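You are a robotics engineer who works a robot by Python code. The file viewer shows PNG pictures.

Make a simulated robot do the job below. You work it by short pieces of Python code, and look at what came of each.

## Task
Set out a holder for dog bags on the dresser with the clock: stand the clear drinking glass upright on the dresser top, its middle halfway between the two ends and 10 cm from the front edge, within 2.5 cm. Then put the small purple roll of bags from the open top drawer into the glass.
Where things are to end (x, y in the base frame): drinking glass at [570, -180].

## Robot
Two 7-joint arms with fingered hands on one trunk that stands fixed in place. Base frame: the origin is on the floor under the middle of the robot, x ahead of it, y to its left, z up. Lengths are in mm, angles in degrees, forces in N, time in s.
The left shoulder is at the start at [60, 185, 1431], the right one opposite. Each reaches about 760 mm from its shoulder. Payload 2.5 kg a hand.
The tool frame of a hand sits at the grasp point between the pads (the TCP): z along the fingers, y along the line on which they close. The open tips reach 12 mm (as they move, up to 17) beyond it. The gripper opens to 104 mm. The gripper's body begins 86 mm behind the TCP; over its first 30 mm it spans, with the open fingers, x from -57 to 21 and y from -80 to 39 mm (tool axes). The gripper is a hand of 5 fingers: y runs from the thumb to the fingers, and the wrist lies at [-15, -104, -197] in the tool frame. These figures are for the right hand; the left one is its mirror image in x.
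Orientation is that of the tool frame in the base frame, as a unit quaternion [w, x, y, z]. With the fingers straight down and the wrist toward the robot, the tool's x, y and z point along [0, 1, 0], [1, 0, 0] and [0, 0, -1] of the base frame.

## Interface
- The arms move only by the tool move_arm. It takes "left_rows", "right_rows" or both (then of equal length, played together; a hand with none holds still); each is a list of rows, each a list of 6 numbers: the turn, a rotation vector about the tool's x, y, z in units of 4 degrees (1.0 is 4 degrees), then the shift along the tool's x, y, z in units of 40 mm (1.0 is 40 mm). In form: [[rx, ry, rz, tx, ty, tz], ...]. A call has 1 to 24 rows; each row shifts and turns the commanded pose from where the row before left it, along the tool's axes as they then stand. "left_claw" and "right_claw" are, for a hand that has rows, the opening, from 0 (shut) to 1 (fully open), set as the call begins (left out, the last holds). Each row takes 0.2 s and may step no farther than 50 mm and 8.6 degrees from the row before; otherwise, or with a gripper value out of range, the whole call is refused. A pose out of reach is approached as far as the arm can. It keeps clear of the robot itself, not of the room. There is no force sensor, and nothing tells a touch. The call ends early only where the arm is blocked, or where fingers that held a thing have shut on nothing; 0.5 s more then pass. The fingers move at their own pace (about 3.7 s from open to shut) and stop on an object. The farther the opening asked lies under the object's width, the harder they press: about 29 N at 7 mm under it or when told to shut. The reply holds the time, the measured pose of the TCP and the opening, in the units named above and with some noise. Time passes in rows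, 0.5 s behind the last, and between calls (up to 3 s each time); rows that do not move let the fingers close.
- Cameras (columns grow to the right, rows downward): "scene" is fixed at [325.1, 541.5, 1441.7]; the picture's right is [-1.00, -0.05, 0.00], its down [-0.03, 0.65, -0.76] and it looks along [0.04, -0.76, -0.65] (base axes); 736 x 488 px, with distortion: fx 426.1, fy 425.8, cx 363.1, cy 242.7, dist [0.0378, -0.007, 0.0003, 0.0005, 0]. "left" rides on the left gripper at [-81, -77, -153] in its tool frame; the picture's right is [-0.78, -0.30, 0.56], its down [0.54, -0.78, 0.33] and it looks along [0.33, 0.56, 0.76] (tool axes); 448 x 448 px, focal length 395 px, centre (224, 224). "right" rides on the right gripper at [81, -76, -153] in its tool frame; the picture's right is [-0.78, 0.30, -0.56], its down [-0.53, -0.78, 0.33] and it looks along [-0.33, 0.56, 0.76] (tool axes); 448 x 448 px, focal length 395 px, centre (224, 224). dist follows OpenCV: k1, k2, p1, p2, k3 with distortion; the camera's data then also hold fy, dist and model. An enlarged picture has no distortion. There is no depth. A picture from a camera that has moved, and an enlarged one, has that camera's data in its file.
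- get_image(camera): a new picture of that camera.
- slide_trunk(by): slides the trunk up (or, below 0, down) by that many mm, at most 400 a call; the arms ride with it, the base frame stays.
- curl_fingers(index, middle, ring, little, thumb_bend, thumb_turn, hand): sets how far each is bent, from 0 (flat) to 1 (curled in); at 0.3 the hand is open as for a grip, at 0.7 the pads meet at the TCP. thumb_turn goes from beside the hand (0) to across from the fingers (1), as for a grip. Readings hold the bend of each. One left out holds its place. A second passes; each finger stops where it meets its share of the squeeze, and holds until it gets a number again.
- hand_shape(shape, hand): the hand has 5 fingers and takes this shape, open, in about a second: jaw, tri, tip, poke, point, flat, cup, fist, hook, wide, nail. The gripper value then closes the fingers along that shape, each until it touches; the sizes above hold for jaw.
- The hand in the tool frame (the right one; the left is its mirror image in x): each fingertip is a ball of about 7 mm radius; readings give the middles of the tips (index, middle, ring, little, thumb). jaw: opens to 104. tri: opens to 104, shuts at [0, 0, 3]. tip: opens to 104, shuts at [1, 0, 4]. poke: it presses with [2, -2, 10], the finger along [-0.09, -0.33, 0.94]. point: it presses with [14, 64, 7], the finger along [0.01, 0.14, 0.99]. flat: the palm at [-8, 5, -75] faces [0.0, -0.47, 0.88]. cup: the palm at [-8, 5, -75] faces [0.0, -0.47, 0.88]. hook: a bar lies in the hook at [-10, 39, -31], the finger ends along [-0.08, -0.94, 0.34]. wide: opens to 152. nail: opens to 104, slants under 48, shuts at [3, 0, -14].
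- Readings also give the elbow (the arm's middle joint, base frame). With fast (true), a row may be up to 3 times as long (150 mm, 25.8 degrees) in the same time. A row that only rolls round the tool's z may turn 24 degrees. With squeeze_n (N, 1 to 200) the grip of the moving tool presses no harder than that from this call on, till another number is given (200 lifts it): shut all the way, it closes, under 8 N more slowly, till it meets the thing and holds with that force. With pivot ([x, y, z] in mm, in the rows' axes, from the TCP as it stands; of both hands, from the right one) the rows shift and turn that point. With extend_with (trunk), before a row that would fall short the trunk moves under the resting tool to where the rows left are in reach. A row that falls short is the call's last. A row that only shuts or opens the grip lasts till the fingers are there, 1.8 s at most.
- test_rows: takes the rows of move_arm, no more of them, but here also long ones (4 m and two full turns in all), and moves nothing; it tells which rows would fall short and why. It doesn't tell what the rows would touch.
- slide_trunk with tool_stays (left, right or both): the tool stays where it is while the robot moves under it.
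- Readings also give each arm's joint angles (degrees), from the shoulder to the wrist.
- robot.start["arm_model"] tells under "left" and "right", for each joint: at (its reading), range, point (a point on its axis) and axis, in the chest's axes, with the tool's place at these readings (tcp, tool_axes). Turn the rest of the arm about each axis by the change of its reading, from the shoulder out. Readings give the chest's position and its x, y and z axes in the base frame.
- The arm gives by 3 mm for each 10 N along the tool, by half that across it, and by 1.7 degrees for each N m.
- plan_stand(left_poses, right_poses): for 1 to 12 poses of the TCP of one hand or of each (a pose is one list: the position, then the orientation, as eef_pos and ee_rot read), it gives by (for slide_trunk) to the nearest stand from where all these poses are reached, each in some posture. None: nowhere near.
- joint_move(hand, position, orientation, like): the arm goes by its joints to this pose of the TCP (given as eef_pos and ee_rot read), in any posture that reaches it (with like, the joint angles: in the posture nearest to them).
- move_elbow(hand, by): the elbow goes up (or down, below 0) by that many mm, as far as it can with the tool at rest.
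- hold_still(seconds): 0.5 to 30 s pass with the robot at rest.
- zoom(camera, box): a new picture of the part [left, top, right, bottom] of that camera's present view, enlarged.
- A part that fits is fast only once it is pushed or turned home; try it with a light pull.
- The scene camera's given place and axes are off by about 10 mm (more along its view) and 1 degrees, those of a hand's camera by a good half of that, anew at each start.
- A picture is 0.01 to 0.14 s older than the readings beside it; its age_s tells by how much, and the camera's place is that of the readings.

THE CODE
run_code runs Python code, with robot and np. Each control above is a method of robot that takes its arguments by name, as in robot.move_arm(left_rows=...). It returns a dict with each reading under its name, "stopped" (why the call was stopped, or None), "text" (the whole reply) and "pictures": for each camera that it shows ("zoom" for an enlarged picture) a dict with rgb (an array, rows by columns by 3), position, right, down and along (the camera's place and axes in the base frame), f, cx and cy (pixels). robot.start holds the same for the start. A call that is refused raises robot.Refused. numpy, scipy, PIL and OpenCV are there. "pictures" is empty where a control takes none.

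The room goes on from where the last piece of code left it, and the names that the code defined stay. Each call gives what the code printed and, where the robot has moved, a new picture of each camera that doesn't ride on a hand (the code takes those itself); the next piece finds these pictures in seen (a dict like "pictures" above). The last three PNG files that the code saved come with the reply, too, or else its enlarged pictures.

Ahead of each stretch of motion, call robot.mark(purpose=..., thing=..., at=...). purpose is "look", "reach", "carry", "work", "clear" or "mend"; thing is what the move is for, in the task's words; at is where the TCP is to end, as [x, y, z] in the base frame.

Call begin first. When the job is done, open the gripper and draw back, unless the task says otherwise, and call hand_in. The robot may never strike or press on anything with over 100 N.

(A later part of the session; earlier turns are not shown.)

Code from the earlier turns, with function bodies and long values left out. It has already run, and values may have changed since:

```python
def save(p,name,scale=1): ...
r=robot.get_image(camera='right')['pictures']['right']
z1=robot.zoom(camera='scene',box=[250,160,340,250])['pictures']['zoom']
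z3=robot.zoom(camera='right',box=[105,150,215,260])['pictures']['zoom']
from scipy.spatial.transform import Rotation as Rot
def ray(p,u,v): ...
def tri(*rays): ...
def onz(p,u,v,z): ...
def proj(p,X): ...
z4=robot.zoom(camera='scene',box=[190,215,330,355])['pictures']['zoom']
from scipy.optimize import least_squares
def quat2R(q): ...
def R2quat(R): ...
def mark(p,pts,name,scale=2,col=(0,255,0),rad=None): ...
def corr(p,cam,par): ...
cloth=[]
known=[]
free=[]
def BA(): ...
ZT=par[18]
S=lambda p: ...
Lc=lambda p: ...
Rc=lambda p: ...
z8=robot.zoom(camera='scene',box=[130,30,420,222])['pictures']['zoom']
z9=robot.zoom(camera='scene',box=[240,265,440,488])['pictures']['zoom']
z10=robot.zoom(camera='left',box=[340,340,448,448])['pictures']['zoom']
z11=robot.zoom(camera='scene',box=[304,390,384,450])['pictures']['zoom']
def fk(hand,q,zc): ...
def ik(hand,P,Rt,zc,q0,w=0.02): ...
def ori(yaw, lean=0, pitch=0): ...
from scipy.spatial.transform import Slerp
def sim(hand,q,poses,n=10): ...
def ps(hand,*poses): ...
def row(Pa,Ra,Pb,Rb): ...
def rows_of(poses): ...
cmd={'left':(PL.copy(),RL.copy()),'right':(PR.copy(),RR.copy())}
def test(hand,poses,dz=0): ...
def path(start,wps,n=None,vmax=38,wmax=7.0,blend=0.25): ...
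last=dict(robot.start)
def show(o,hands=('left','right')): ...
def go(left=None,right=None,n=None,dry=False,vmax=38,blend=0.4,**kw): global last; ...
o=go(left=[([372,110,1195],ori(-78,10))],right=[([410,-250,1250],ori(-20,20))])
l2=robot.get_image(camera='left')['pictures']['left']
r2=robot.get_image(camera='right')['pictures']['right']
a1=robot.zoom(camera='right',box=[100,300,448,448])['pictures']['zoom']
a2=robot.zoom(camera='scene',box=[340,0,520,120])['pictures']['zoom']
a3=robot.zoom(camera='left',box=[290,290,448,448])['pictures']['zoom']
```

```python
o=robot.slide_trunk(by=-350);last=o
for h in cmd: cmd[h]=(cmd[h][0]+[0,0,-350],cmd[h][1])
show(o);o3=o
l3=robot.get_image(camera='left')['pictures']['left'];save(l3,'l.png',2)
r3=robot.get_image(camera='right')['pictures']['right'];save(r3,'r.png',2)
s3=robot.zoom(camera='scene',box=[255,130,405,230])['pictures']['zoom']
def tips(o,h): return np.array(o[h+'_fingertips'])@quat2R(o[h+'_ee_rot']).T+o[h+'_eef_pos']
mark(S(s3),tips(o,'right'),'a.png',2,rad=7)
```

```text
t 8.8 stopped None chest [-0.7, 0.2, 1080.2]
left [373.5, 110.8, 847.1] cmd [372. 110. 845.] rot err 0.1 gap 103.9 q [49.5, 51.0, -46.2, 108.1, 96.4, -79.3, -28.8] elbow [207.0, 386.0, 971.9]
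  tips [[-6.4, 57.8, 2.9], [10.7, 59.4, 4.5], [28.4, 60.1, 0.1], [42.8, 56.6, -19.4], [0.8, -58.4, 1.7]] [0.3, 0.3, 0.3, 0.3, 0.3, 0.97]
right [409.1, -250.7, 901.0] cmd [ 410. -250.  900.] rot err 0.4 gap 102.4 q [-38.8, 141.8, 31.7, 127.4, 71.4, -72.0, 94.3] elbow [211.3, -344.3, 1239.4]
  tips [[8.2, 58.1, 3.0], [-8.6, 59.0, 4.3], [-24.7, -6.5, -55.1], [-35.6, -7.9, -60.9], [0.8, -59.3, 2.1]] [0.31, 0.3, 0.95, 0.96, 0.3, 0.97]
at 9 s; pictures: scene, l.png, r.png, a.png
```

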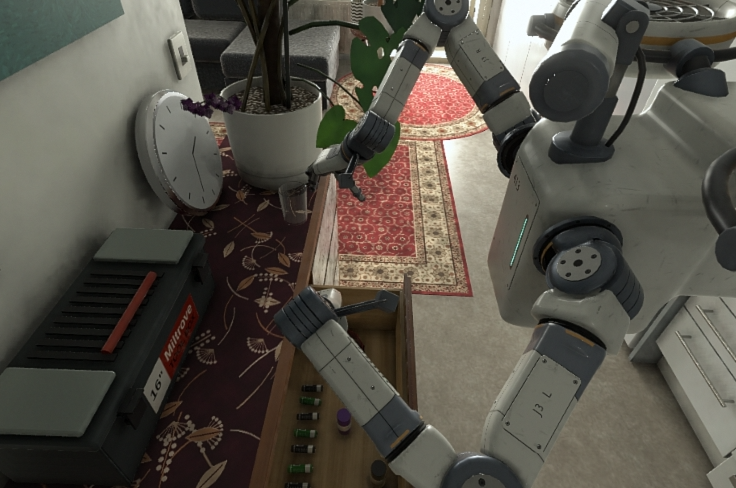

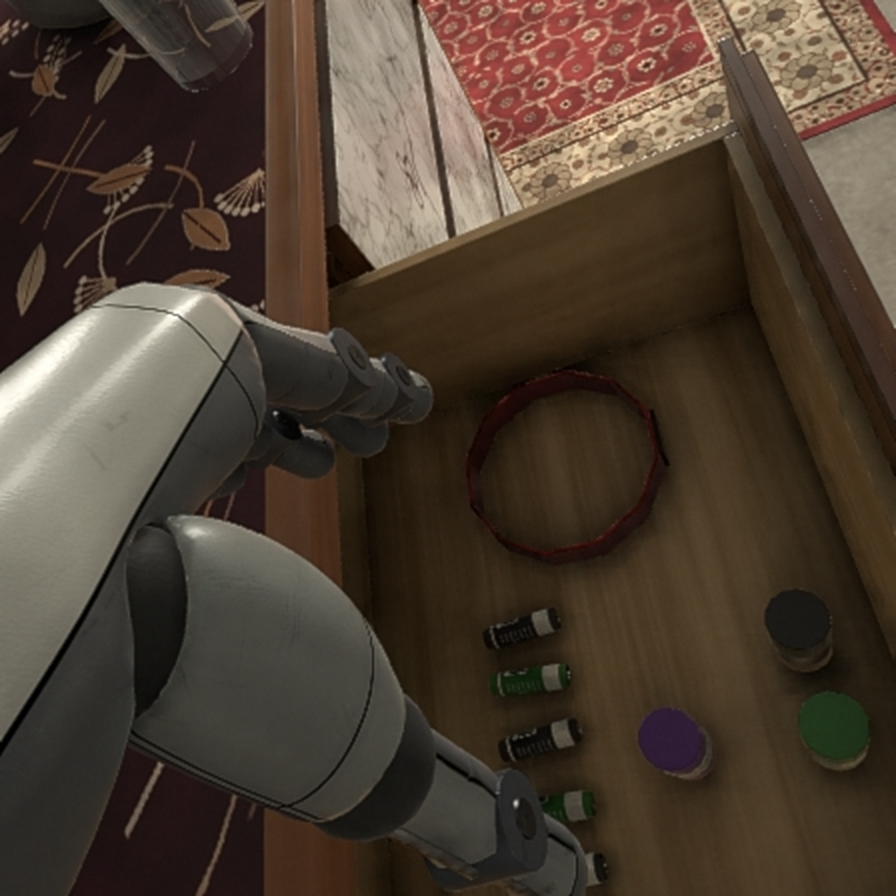

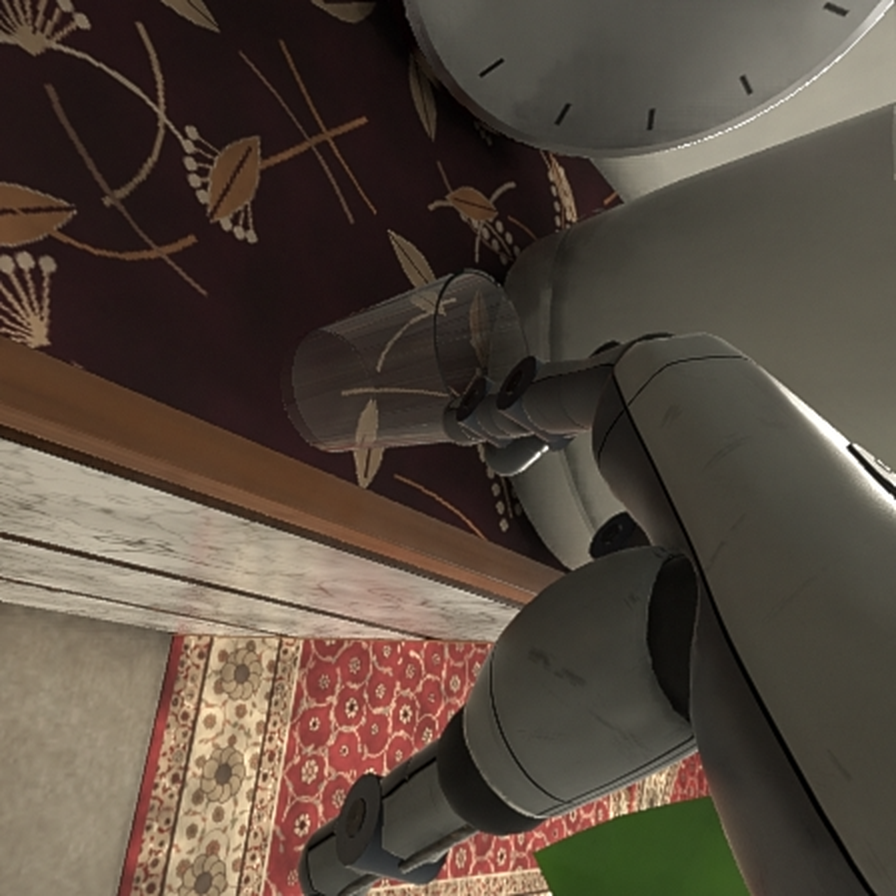

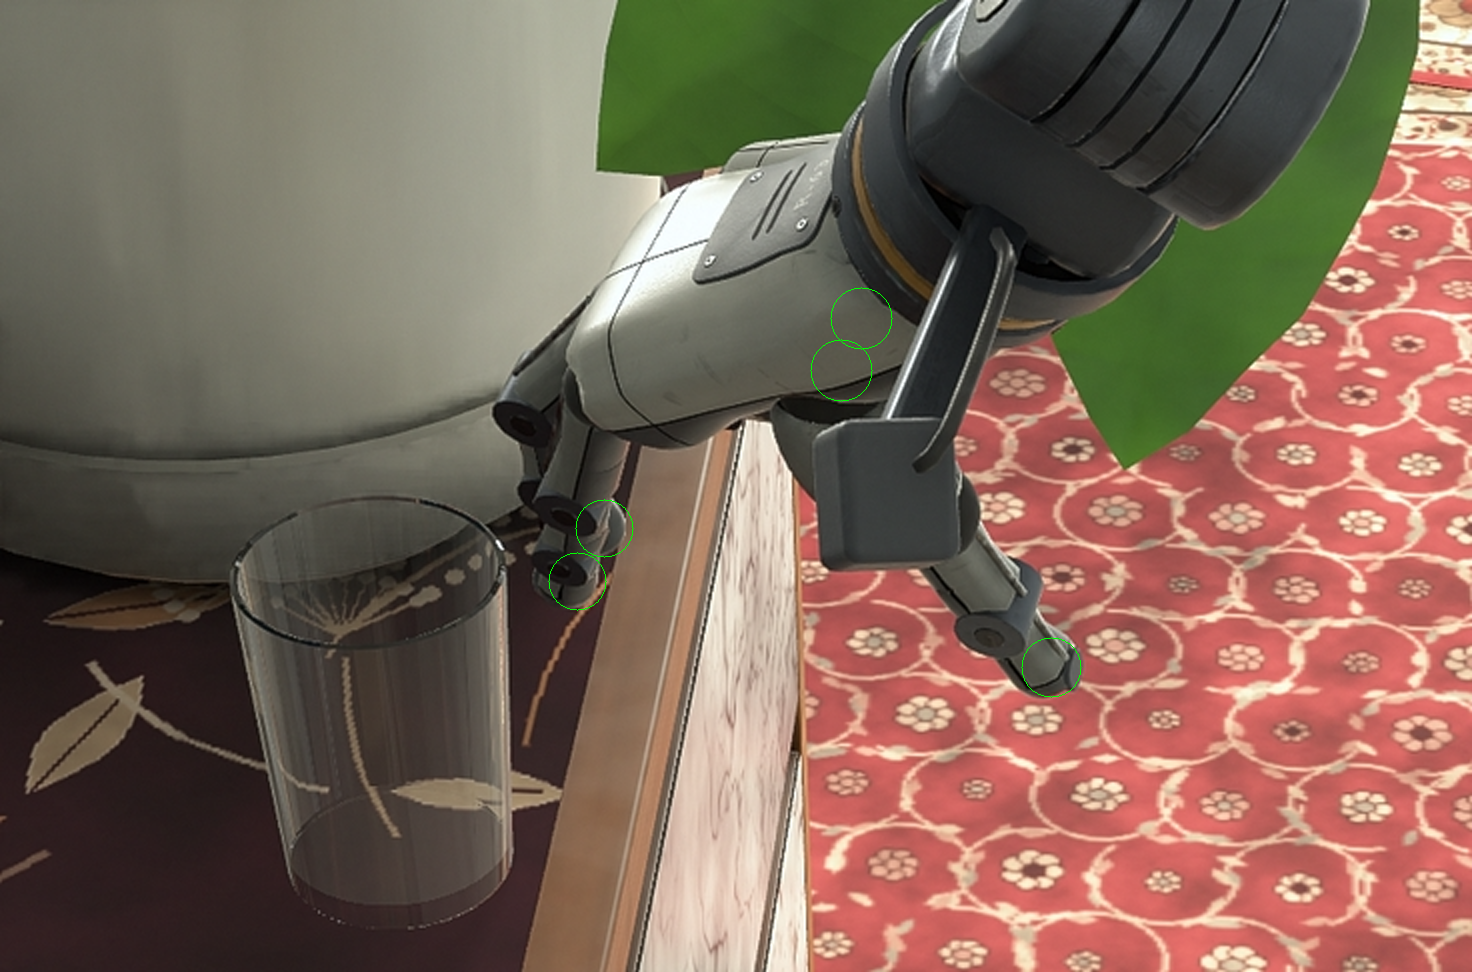

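```python
def add(base,uv,scale,p,cam,uv2):
    for c in cloth:
        if c[0][0] is base and np.allclose(c[0][2],np.array(uv)/scale): c.append((p,cam,np.array(uv2)/2));return
    print('missing',uv)
for a,b in [((449,185),(140,23)),((551,225),(49,86)),((681,115),(206,294)),((631,128),(196,239)),((415,13),(366,121)),((381,91),(282,41)),((421,118),(241,52))]: add(z4,a,1.5,r3,'right',b)
for a,b in [((368,303),(342,393)),((150,292),(375,213)),((175,311),(352,222))]: add(z1,a,1,r3,'right',b)
for a,b in [((449,185),(66,266)),((551,225),(128,262)),((681,115),(193,169)),((631,128),(191,142)),((415,13),(34,161)),((381,91),(21,222)),((421,118),(48,223))]: add(z4,a,1.5,l3,'left',b)
for a,b in [((490,439),(416,615)),((582,500),(468,636)),((533,509),(450,650)),((380,323),(350,566))]: add(z4,a,1.5,l2,'left',b)
h2=lambda *a:np.array(a)/2
free[:]=[[(z11,'scene',h2(735,404)),(a3,'left',h2(471,586)),(l3,'left',h2(671,740))],
[(z11,'scene',h2(1317,487)),(a3,'left',h2(740,569)),(l3,'left',h2(833,726))],
[(z11,'scene',h2(1325,118)),(a3,'left',h2(680,388)),(l3,'left',h2(798,620))],
[(z9,'scene',h2(662,541)),(z10,'left',h2(857,842)),(a3,'left',h2(243,350)),(l3,'left',h2(558,618))],
[(z9,'scene',h2(1025,38)),(l2,'left',h2(777,383)),(l3,'left',h2(725,40))],
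[(z9,'scene',h2(978,285)),(l2,'left',h2(785,493)),(l3,'left',h2(751,308))]]
T3=tips(o3,'right')
for i,uv in ((0,(570,580)),(1,(598,527)),(4,(1045,667))): known.append((s3,'scene',h2(*uv),T3[i],1.5))
par=BA();ZT=par[18];FR=par[19+2*len(cloth):].reshape(-1,3);print(FR)
rim,e=tri(ray(S(z1),353.5,157),ray(Rc(z3),253,174),ray(Rc(r2),61/2,455/2));print('rim',rim,e)
print('base',onz(S(z1),371,317,ZT))
def circ(c,r,n=24): a=np.linspace(0,2*np.pi,n,endpoint=False);return np.stack([c[0]+r*np.cos(a),c[1]+r*np.sin(a),np.full(n,c[2])],1)
G=np.vstack([circ(rim,34.7),circ([rim[0],rim[1],ZT],29.8)])
mark(Rc(r3),G,'r.png');mark(S(s3),G,'a.png');mark(Lc(l3),np.vstack([G,circ(FR[0],14.4,12),circ(FR[0]-[0,0,60],14.4,12)]),'l.png')
```

```text
par [[-0.45, 0.76, -0.32, 3.61, 1.44, -11.6], [-0.27, -0.07, 0.03, -0.27, 0.66, 1.19], [0.35, 0.24, -0.49, 2.44, -5.48, -13.19]] z 756.2339931808922 +- 1.212378796852117 max res 17.93085734314304 rms 1.7487105700159697
[[ 368.8  117.   594.9]
 [ 295.8  123.7  594.7]
 [ 295.2   73.4  593.2]
 [ 425.8   29.7  544.9]
 [ 243.  -176.4  722.8]
 [ 256.2 -157.3  523.2]]
rim [ 528.5 -327.6  850.1] [0.7551897494887176, 1.1028933958699048, 1.5567970271658162]
base [ 529.8 -329.4  756.2]
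at 9 s; pictures: r.png, a.png, l.png
```

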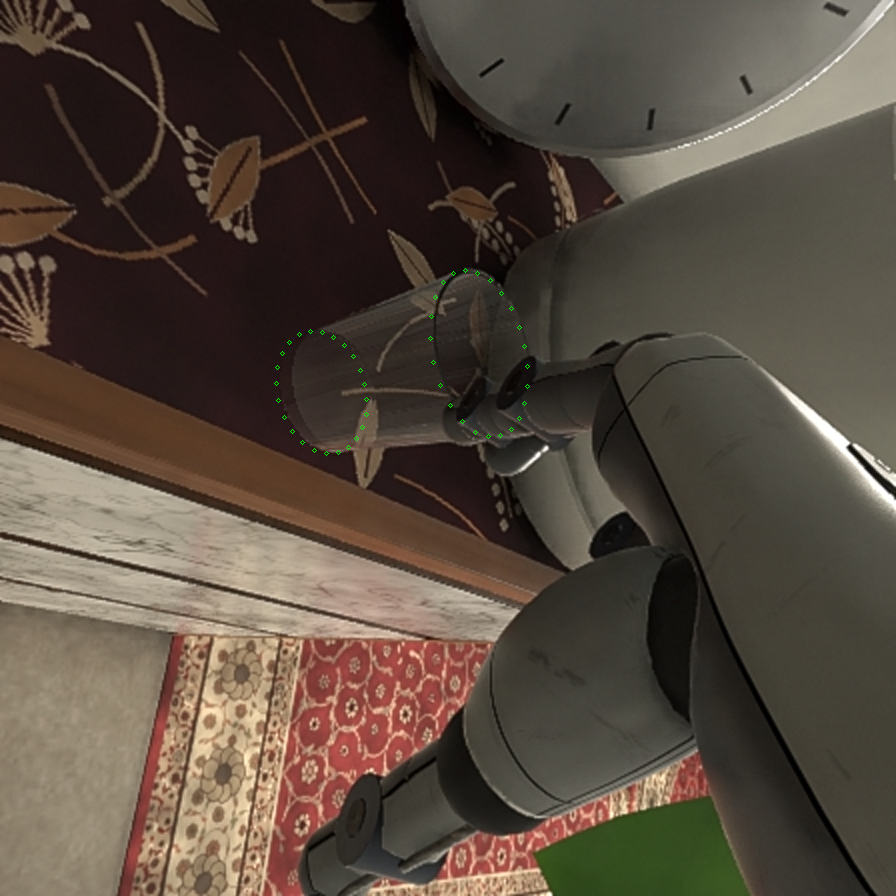

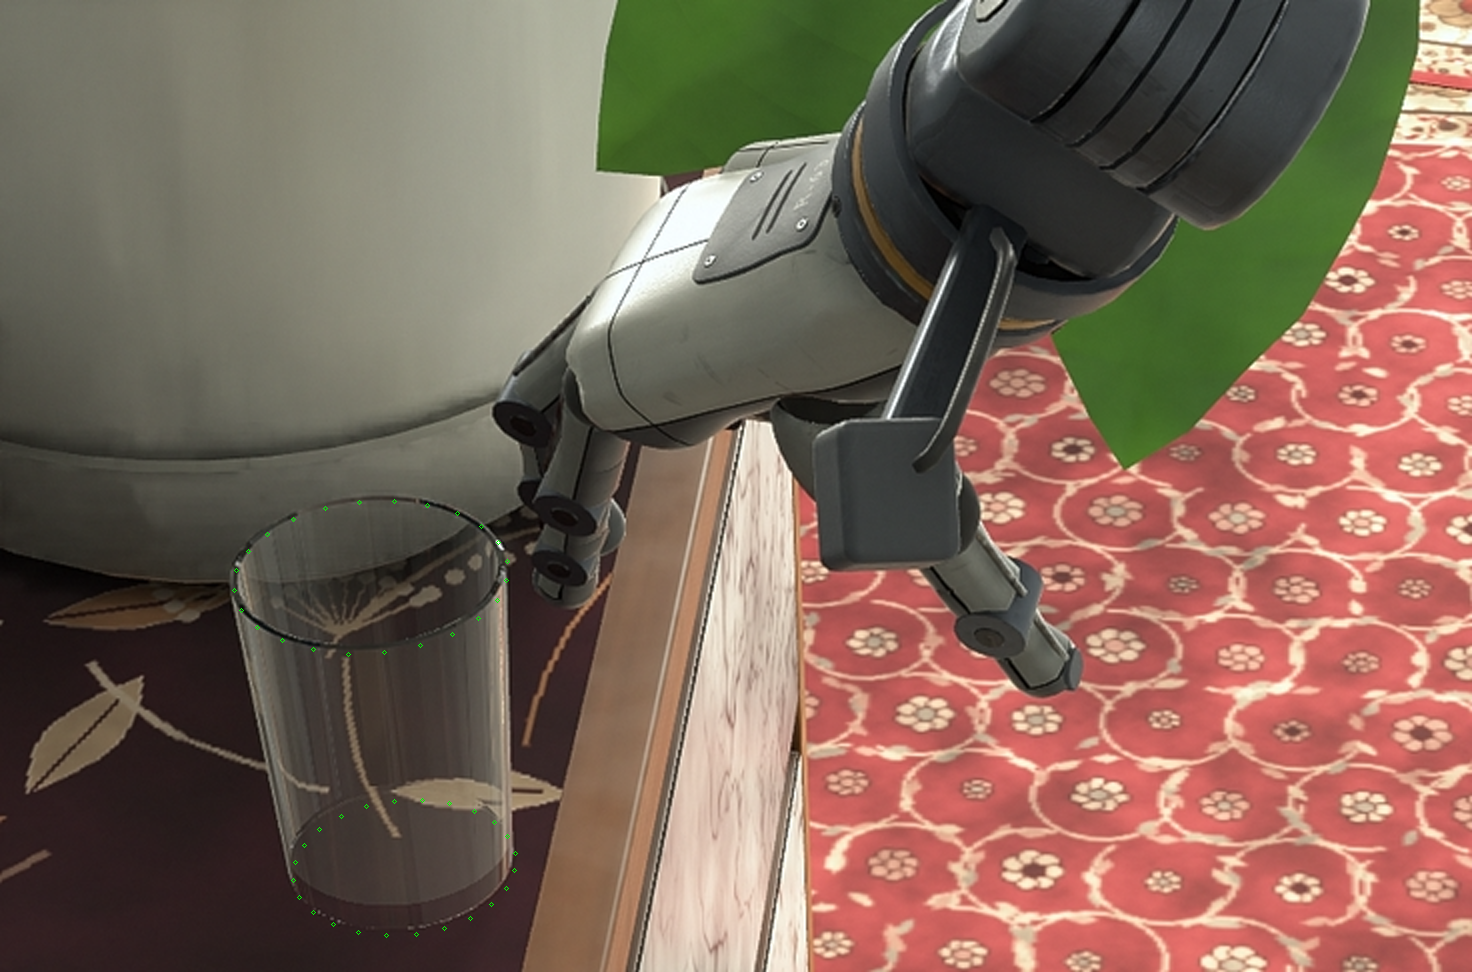

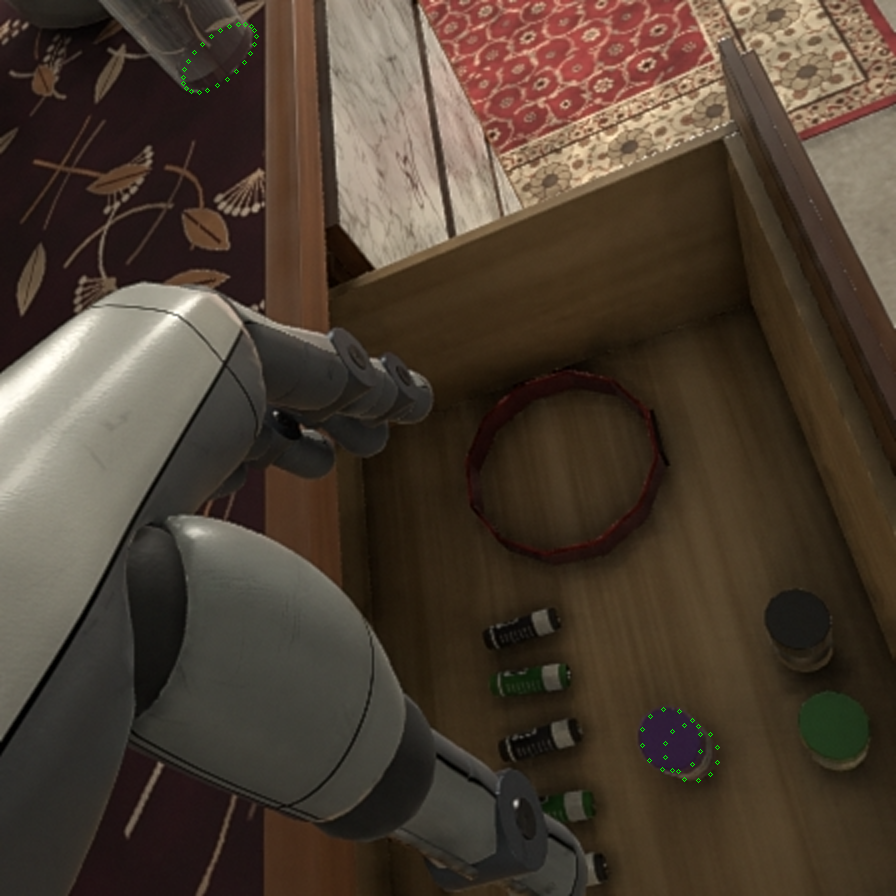

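```python
robot.mark(purpose='reach',thing='clear drinking glass',at=[530,-328,835])
o=go(right=[([524,-311,888],ori(-20,20)),([530,-328,835],ori(-20,20))],vmax=30,blend=0.35)
r4=robot.get_image(camera='right')['pictures']['right'];mark(Rc(r4),tips(o,'right')[[0,1,4]],'r.png',2,rad=7)
s4=robot.zoom(camera='scene',box=[220,130,370,230])['pictures']['zoom'];save(s4,'a.png',2)
```

```text
t 10.8 stopped None chest [-0.7, 0.2, 1080.2]
right [530.5, -328.3, 836.2] cmd [ 530. -328.  835.] rot err 0.4 gap 102.4 q [-62.3, 140.0, 35.2, 91.4, 64.7, -57.4, 75.1] elbow [255.9, -349.3, 1163.6]
  tips [[8.2, 58.1, 3.0], [-8.6, 59.0, 4.3], [-24.7, -6.5, -55.1], [-35.6, -7.9, -60.9], [0.8, -59.3, 2.1]] [0.31, 0.3, 0.95, 0.96, 0.3, 0.97]
at 11 s; pictures: scene, r.png, a.png
```

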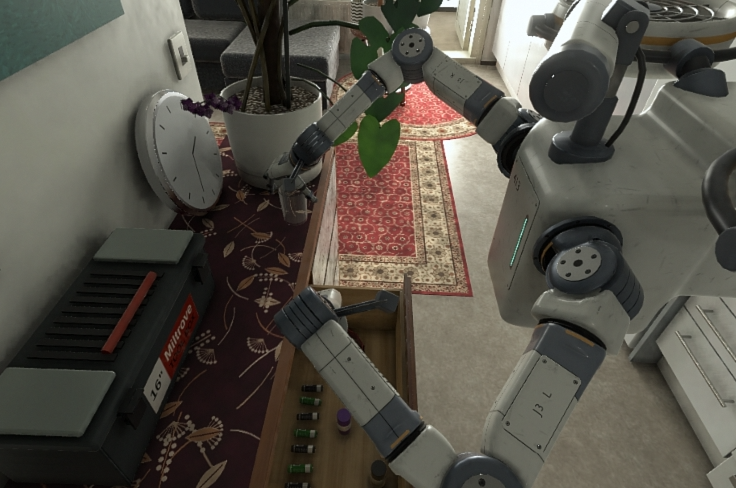

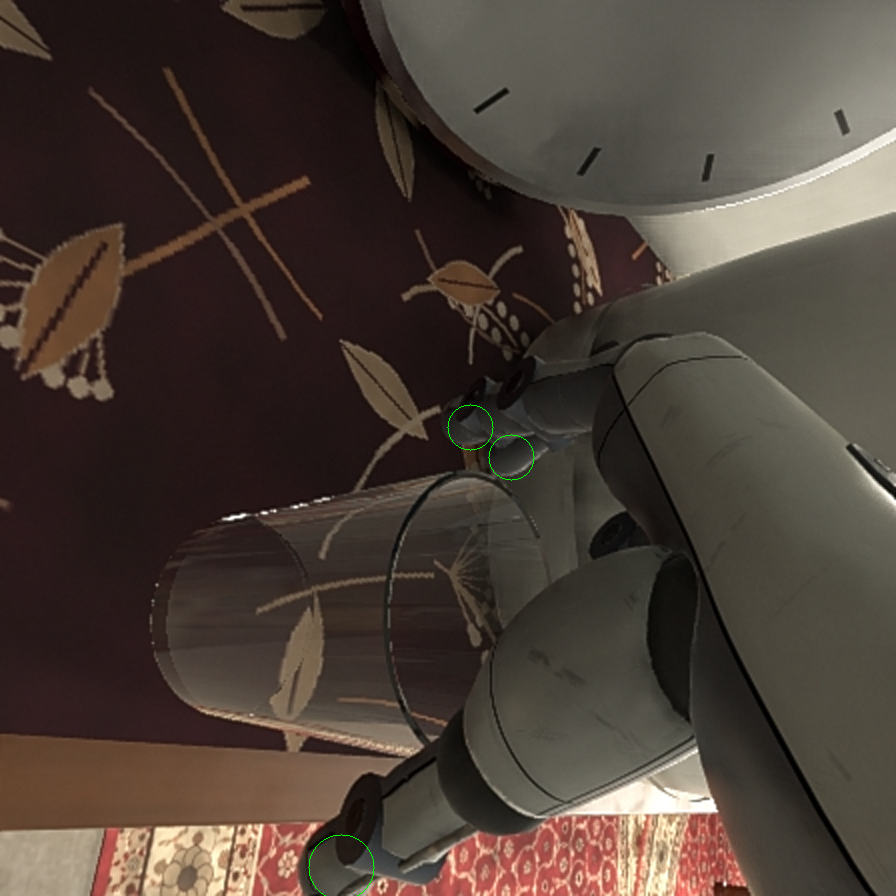

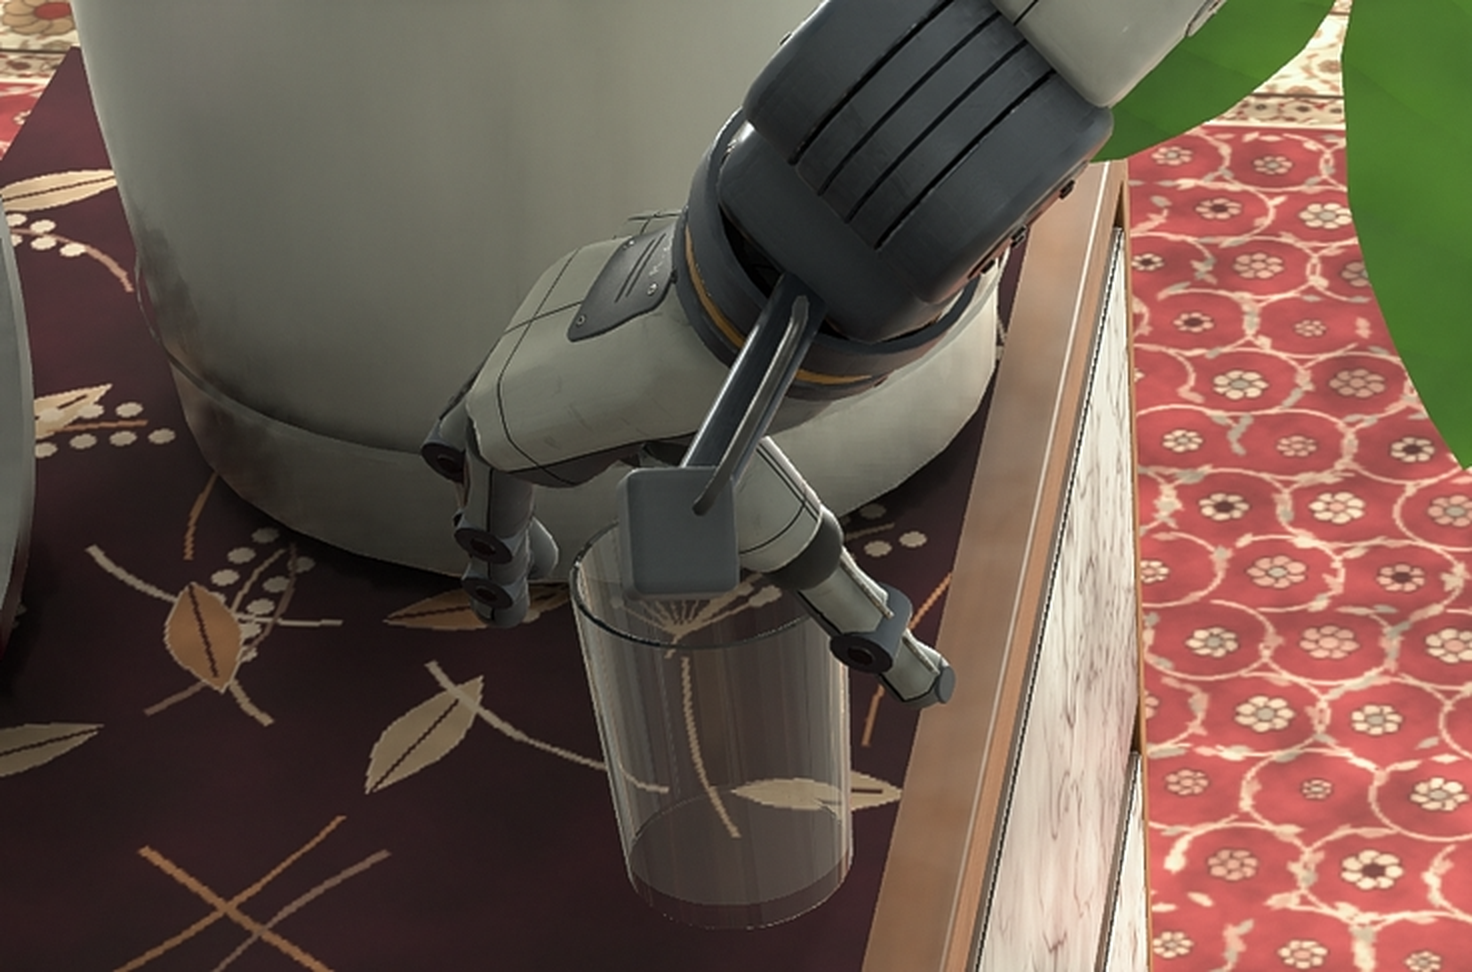

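```python
def fitcirc(p,uvs,z):
    P=np.array([onz(p,u/2,v/2,z)[:2] for u,v in uvs])
    so=least_squares(lambda x:np.linalg.norm(P-x[:2],axis=1)-x[2],[*P.mean(0),34]);return so.x
print(fitcirc(Rc(r4),[(462,473),(425,495),(397,555),(387,625),(397,690),(428,741),(510,494),(543,550)],850))
o=robot.move_arm(right_rows=[[0]*6],right_claw=0,squeeze_n=10);last=o;show(o,['right'])
r5=robot.get_image(camera='right')['pictures']['right'];save(r5,'r.png',2)
s5=robot.zoom(camera='scene',box=[220,130,370,230])['pictures']['zoom'];save(s5,'a.png',2)
```

```text
[ 531.2 -328.2   33.7]
t 13.1 stopped None chest [-0.7, 0.2, 1080.2]
right [530.1, -328.2, 836.1] cmd [ 530. -328.  835.] rot err 0.4 gap 62.6 q [-62.3, 139.9, 35.2, 91.5, 64.7, -57.4, 75.2] elbow [255.9, -349.3, 1163.6]
  tips [[9.2, 38.0, 4.7], [-9.2, 37.8, 3.9], [-24.6, -7.0, -60.3], [-36.3, -6.3, -66.1], [-0.2, -37.9, 3.2]] [0.46, 0.46, 0.98, 1.0, 0.46, 1.0]
at 13 s; pictures: scene, r.png, a.png
```

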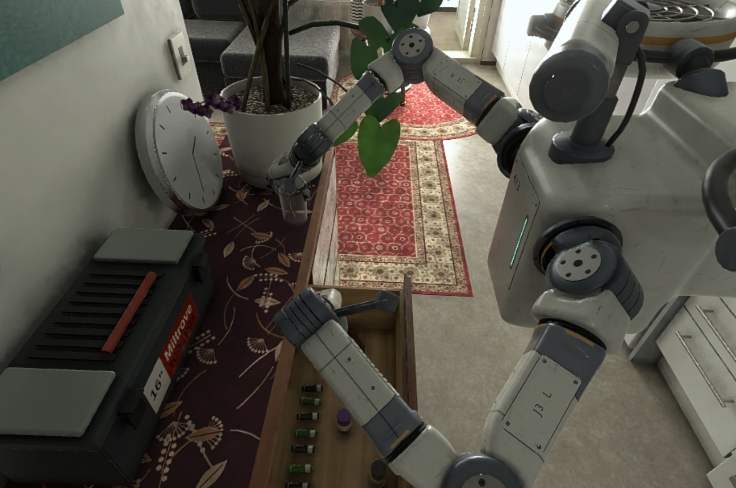

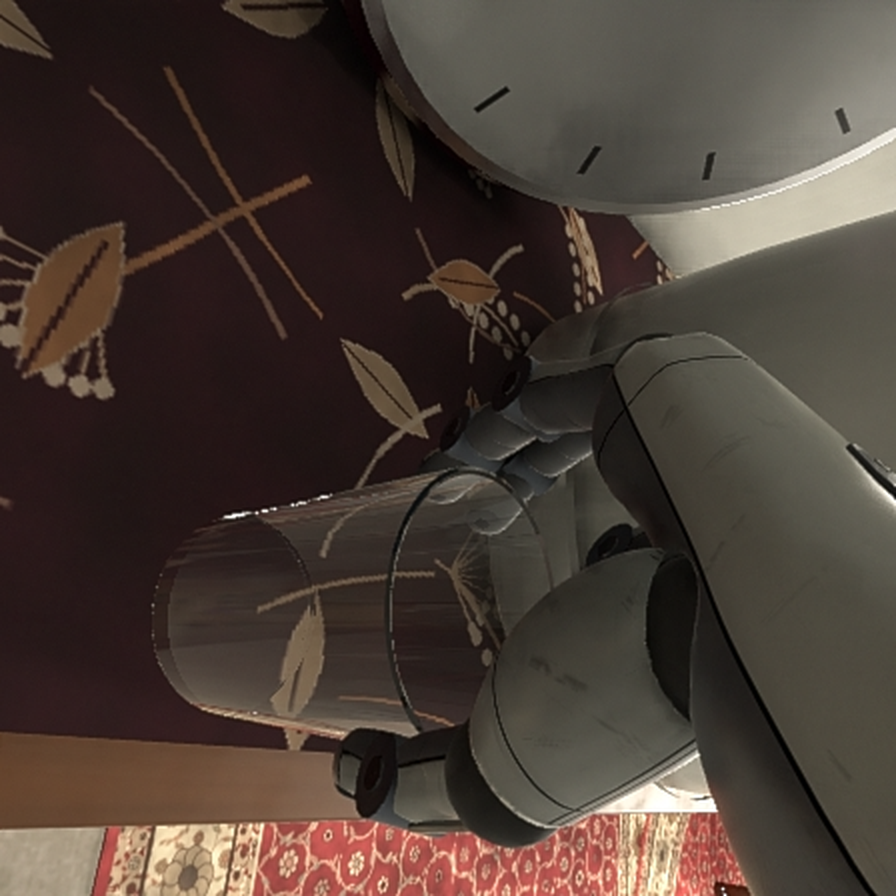

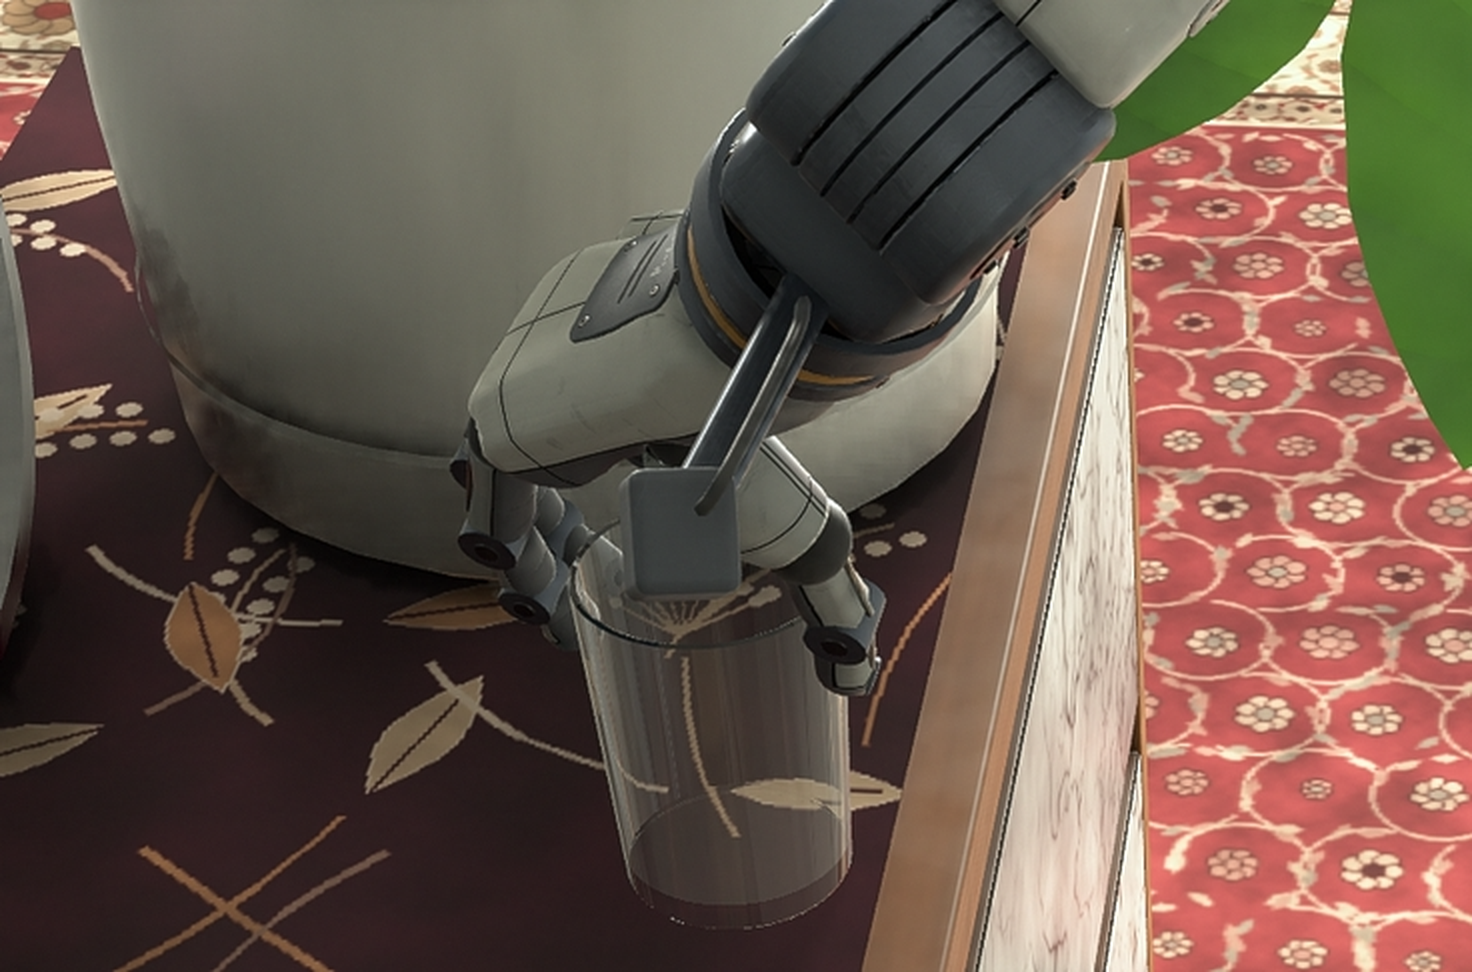

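```python
robot.mark(purpose='carry',thing='clear drinking glass',at=[570,-179,835])
Rg=ori(-20,20)
o=go(right=[([531,-322,868],Rg),([569,-184,868],Rg),([570,-179,845],Rg)],vmax=20,blend=0.5)
r6=robot.get_image(camera='right')['pictures']['right'];save(r6,'r.png',2)
s6=robot.zoom(camera='scene',box=[195,170,345,270])['pictures']['zoom']
G=np.vstack([circ([570,-180,860],34.3),circ([570,-180,767],29.6)])
mark(S(s6),G,'a.png')
l6=robot.zoom(camera='left',box=[0,0,200,200])['pictures']['zoom'];mark(Lc(l6),G,'l.png')
```

```text
12 rows: right hand would fall short: row 7, 8, 9, 10, 11, 12 (row 7: joint 1, 2 at its end (1 is at the shoulder); short by 19.0 mm and 0.0 degrees; another posture of the arm reaches the last pose; with extend_with the robot looks for a place from which the rows are in reach)
right fingertips at the last pose, as now bent (base frame): [[608.0, -185.0, 839.0], [603.0, -201.0, 845.0], [562.0, -179.0, 911.0], [559.0, -187.0, 920.0], [533.0, -167.0, 843.0]]
at 13 s; pictures: scene, r.png, a.png, l.png
```

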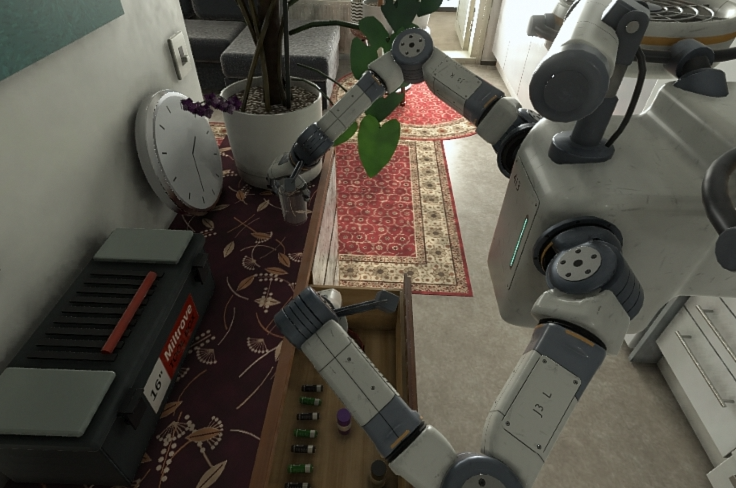

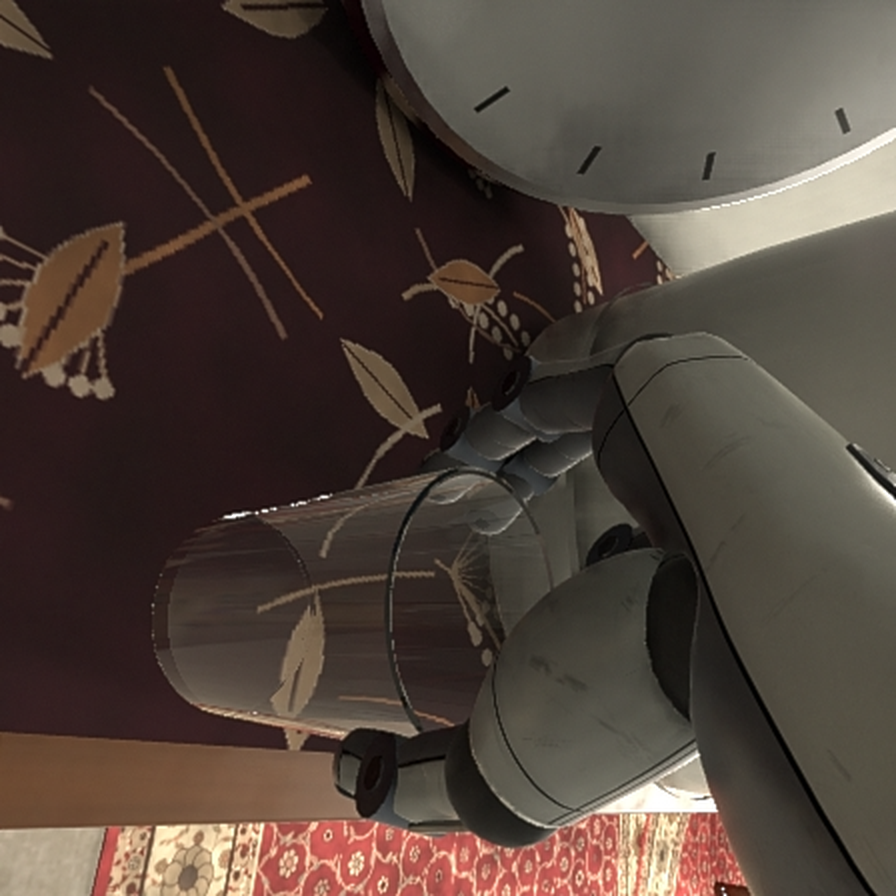

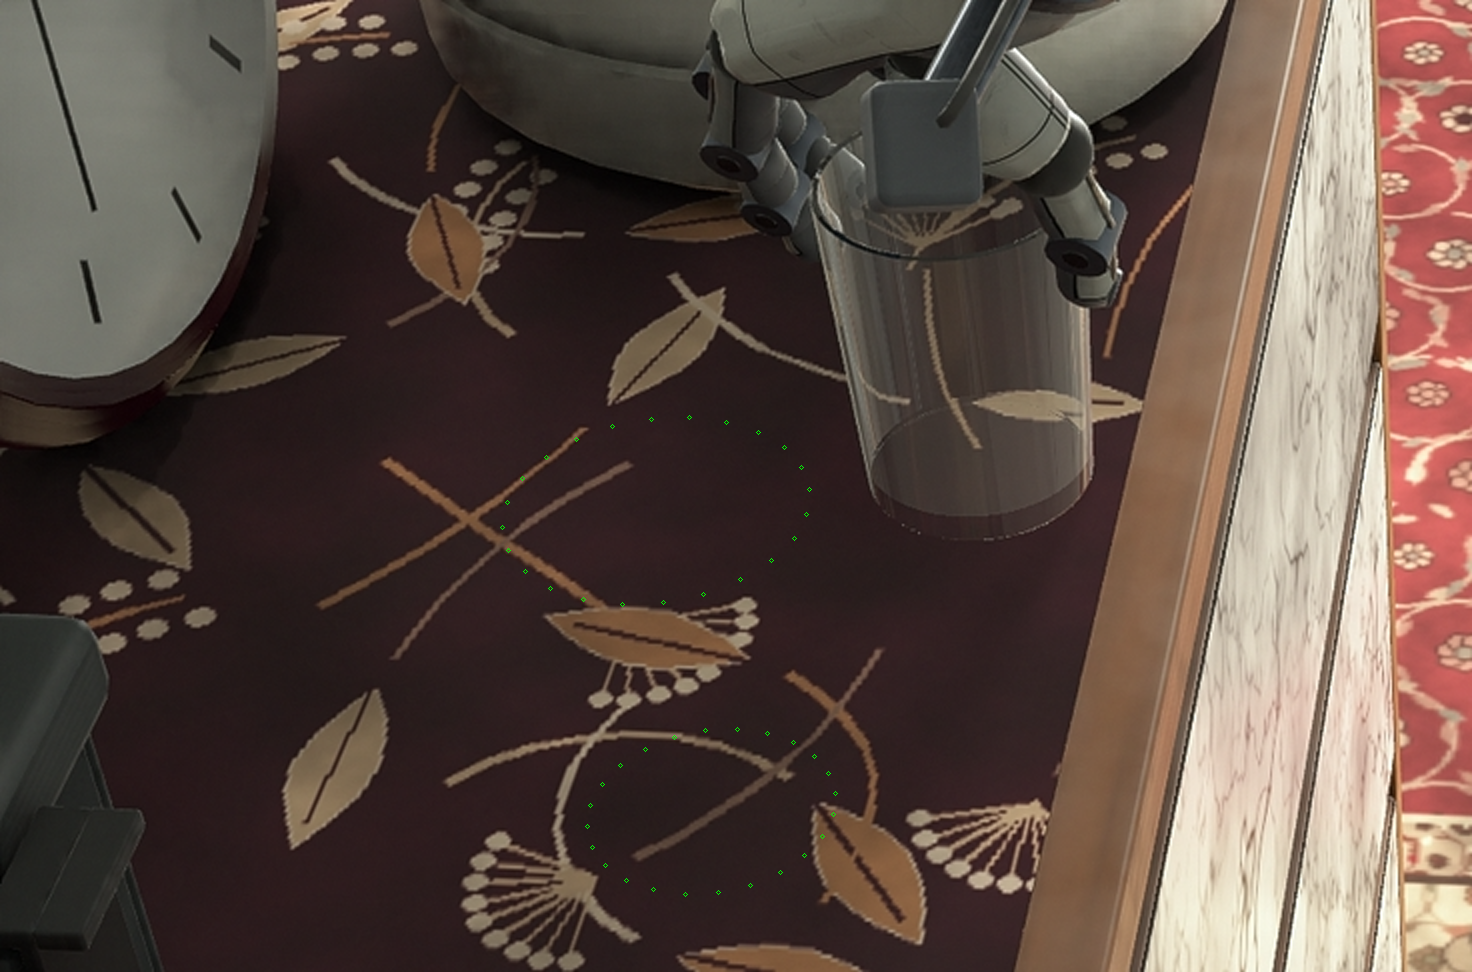

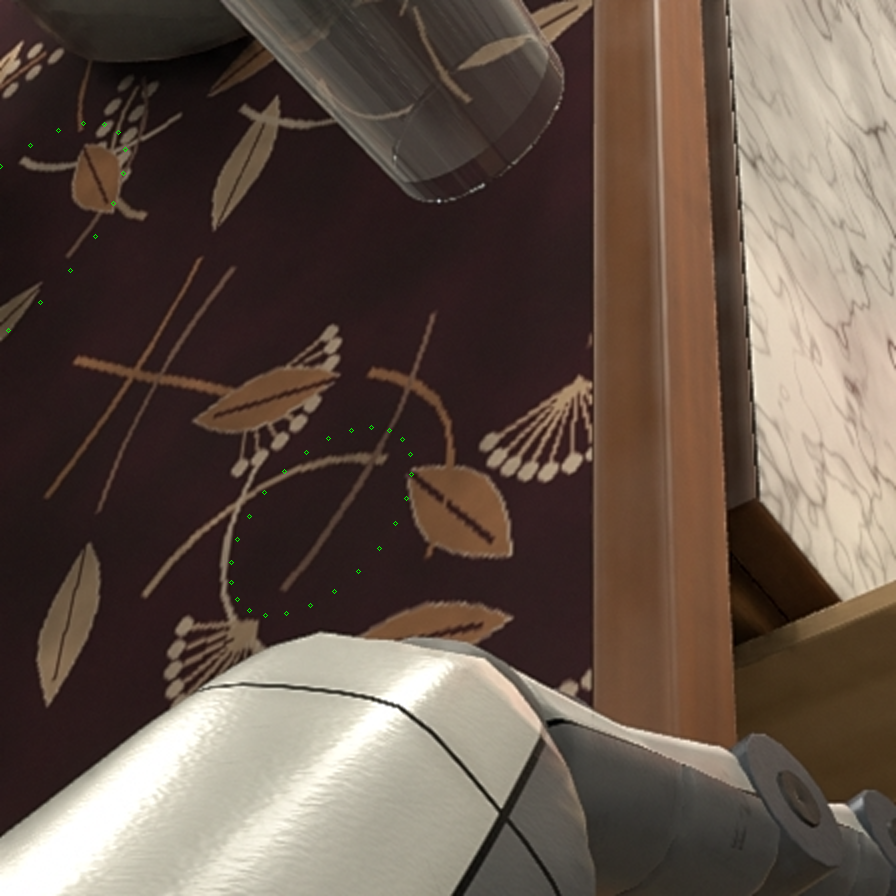

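```python
for yaw in (25,35,45,55):
    for dz in (0,30,50,70):
        t=test('right',[([531,-322,868-dz],ori(-20,20)),([570,-179,max(868-dz,845)],ori(yaw,20)),([570,-179,828],ori(yaw,20)),([565,-172,885],ori(yaw,20)),([340,-270,900],ori(yaw-10,10))],dz)
        print(yaw,dz,t.split('\n')[0][:170])
```

```text
25 0 right hand would fall short: row 3, 5 (row 3: joint 1, 2 at its end (1 is at the shoulder); short by 10.0 mm and 0.0 degrees; the last pose is in reach with the trunk mov
25 30 every row is in reach
25 50 every row is in reach
25 70 every row is in reach
35 0 every row is in reach
35 30 every row is in reach
35 50 every row is in reach
35 70 every row is in reach
45 0 every row is in reach
45 30 every row is in reach
45 50 every row is in reach
45 70 every row is in reach
55 0 right hand would fall short: row 5 (row 5: the arm would meet the robot's body; short by 24.0 mm and 1.0 degrees; another posture of the arm reaches the last pose; with e
55 30 every row is in reach
55 50 every row is in reach
55 70 every row is in reach
at 13 s; pictures: scene
```

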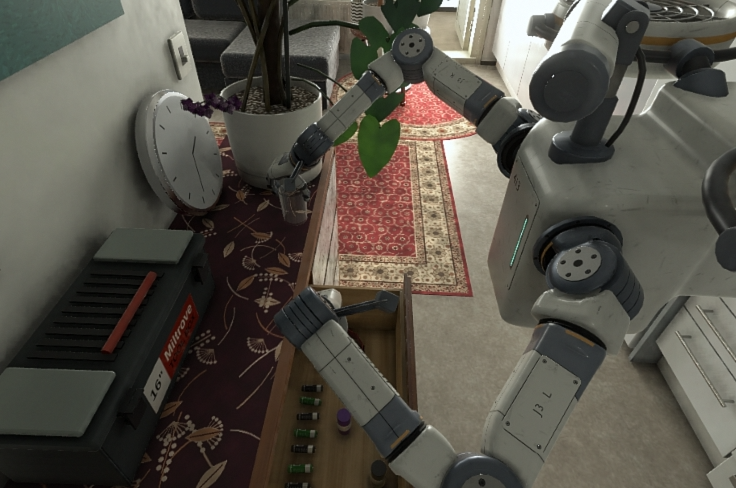

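```python
robot.mark(purpose='carry',thing='clear drinking glass',at=[569,-179,835])
Rp=ori(40,20)
o=go(right=[([531,-322,868],ori(-17,20)),([568,-184,868],ori(38,20)),([569,-179,845],Rp)],vmax=20,blend=0.5)
if o:
    r6=robot.get_image(camera='right')['pictures']['right'];save(r6,'r.png',2)
    s6=robot.zoom(camera='scene',box=[195,170,345,270])['pictures']['zoom']
    mark(S(s6),G,'a.png')
    l6=robot.zoom(camera='left',box=[0,0,200,200])['pictures']['zoom'];mark(Lc(l6),G,'l.png')
```

```text
t 16.1 stopped None chest [-0.5, 0.2, 1080.2]
right [567.8, -179.9, 845.3] cmd [ 569. -179.  845.] rot err 0.1 gap 61.1 q [-62.9, 144.3, 38.9, 91.9, 74.4, -23.7, 24.6] elbow [268.0, -333.6, 1170.1]
  tips [[9.4, 38.7, 4.4], [-8.9, 35.9, 3.4], [-24.8, -5.0, -65.4], [-37.5, -4.7, -69.8], [-0.1, -36.5, 3.2]] [0.45, 0.48, 1.0, 1.0, 0.47, 1.0]
at 16 s; pictures: scene, r.png, a.png, l.png
```

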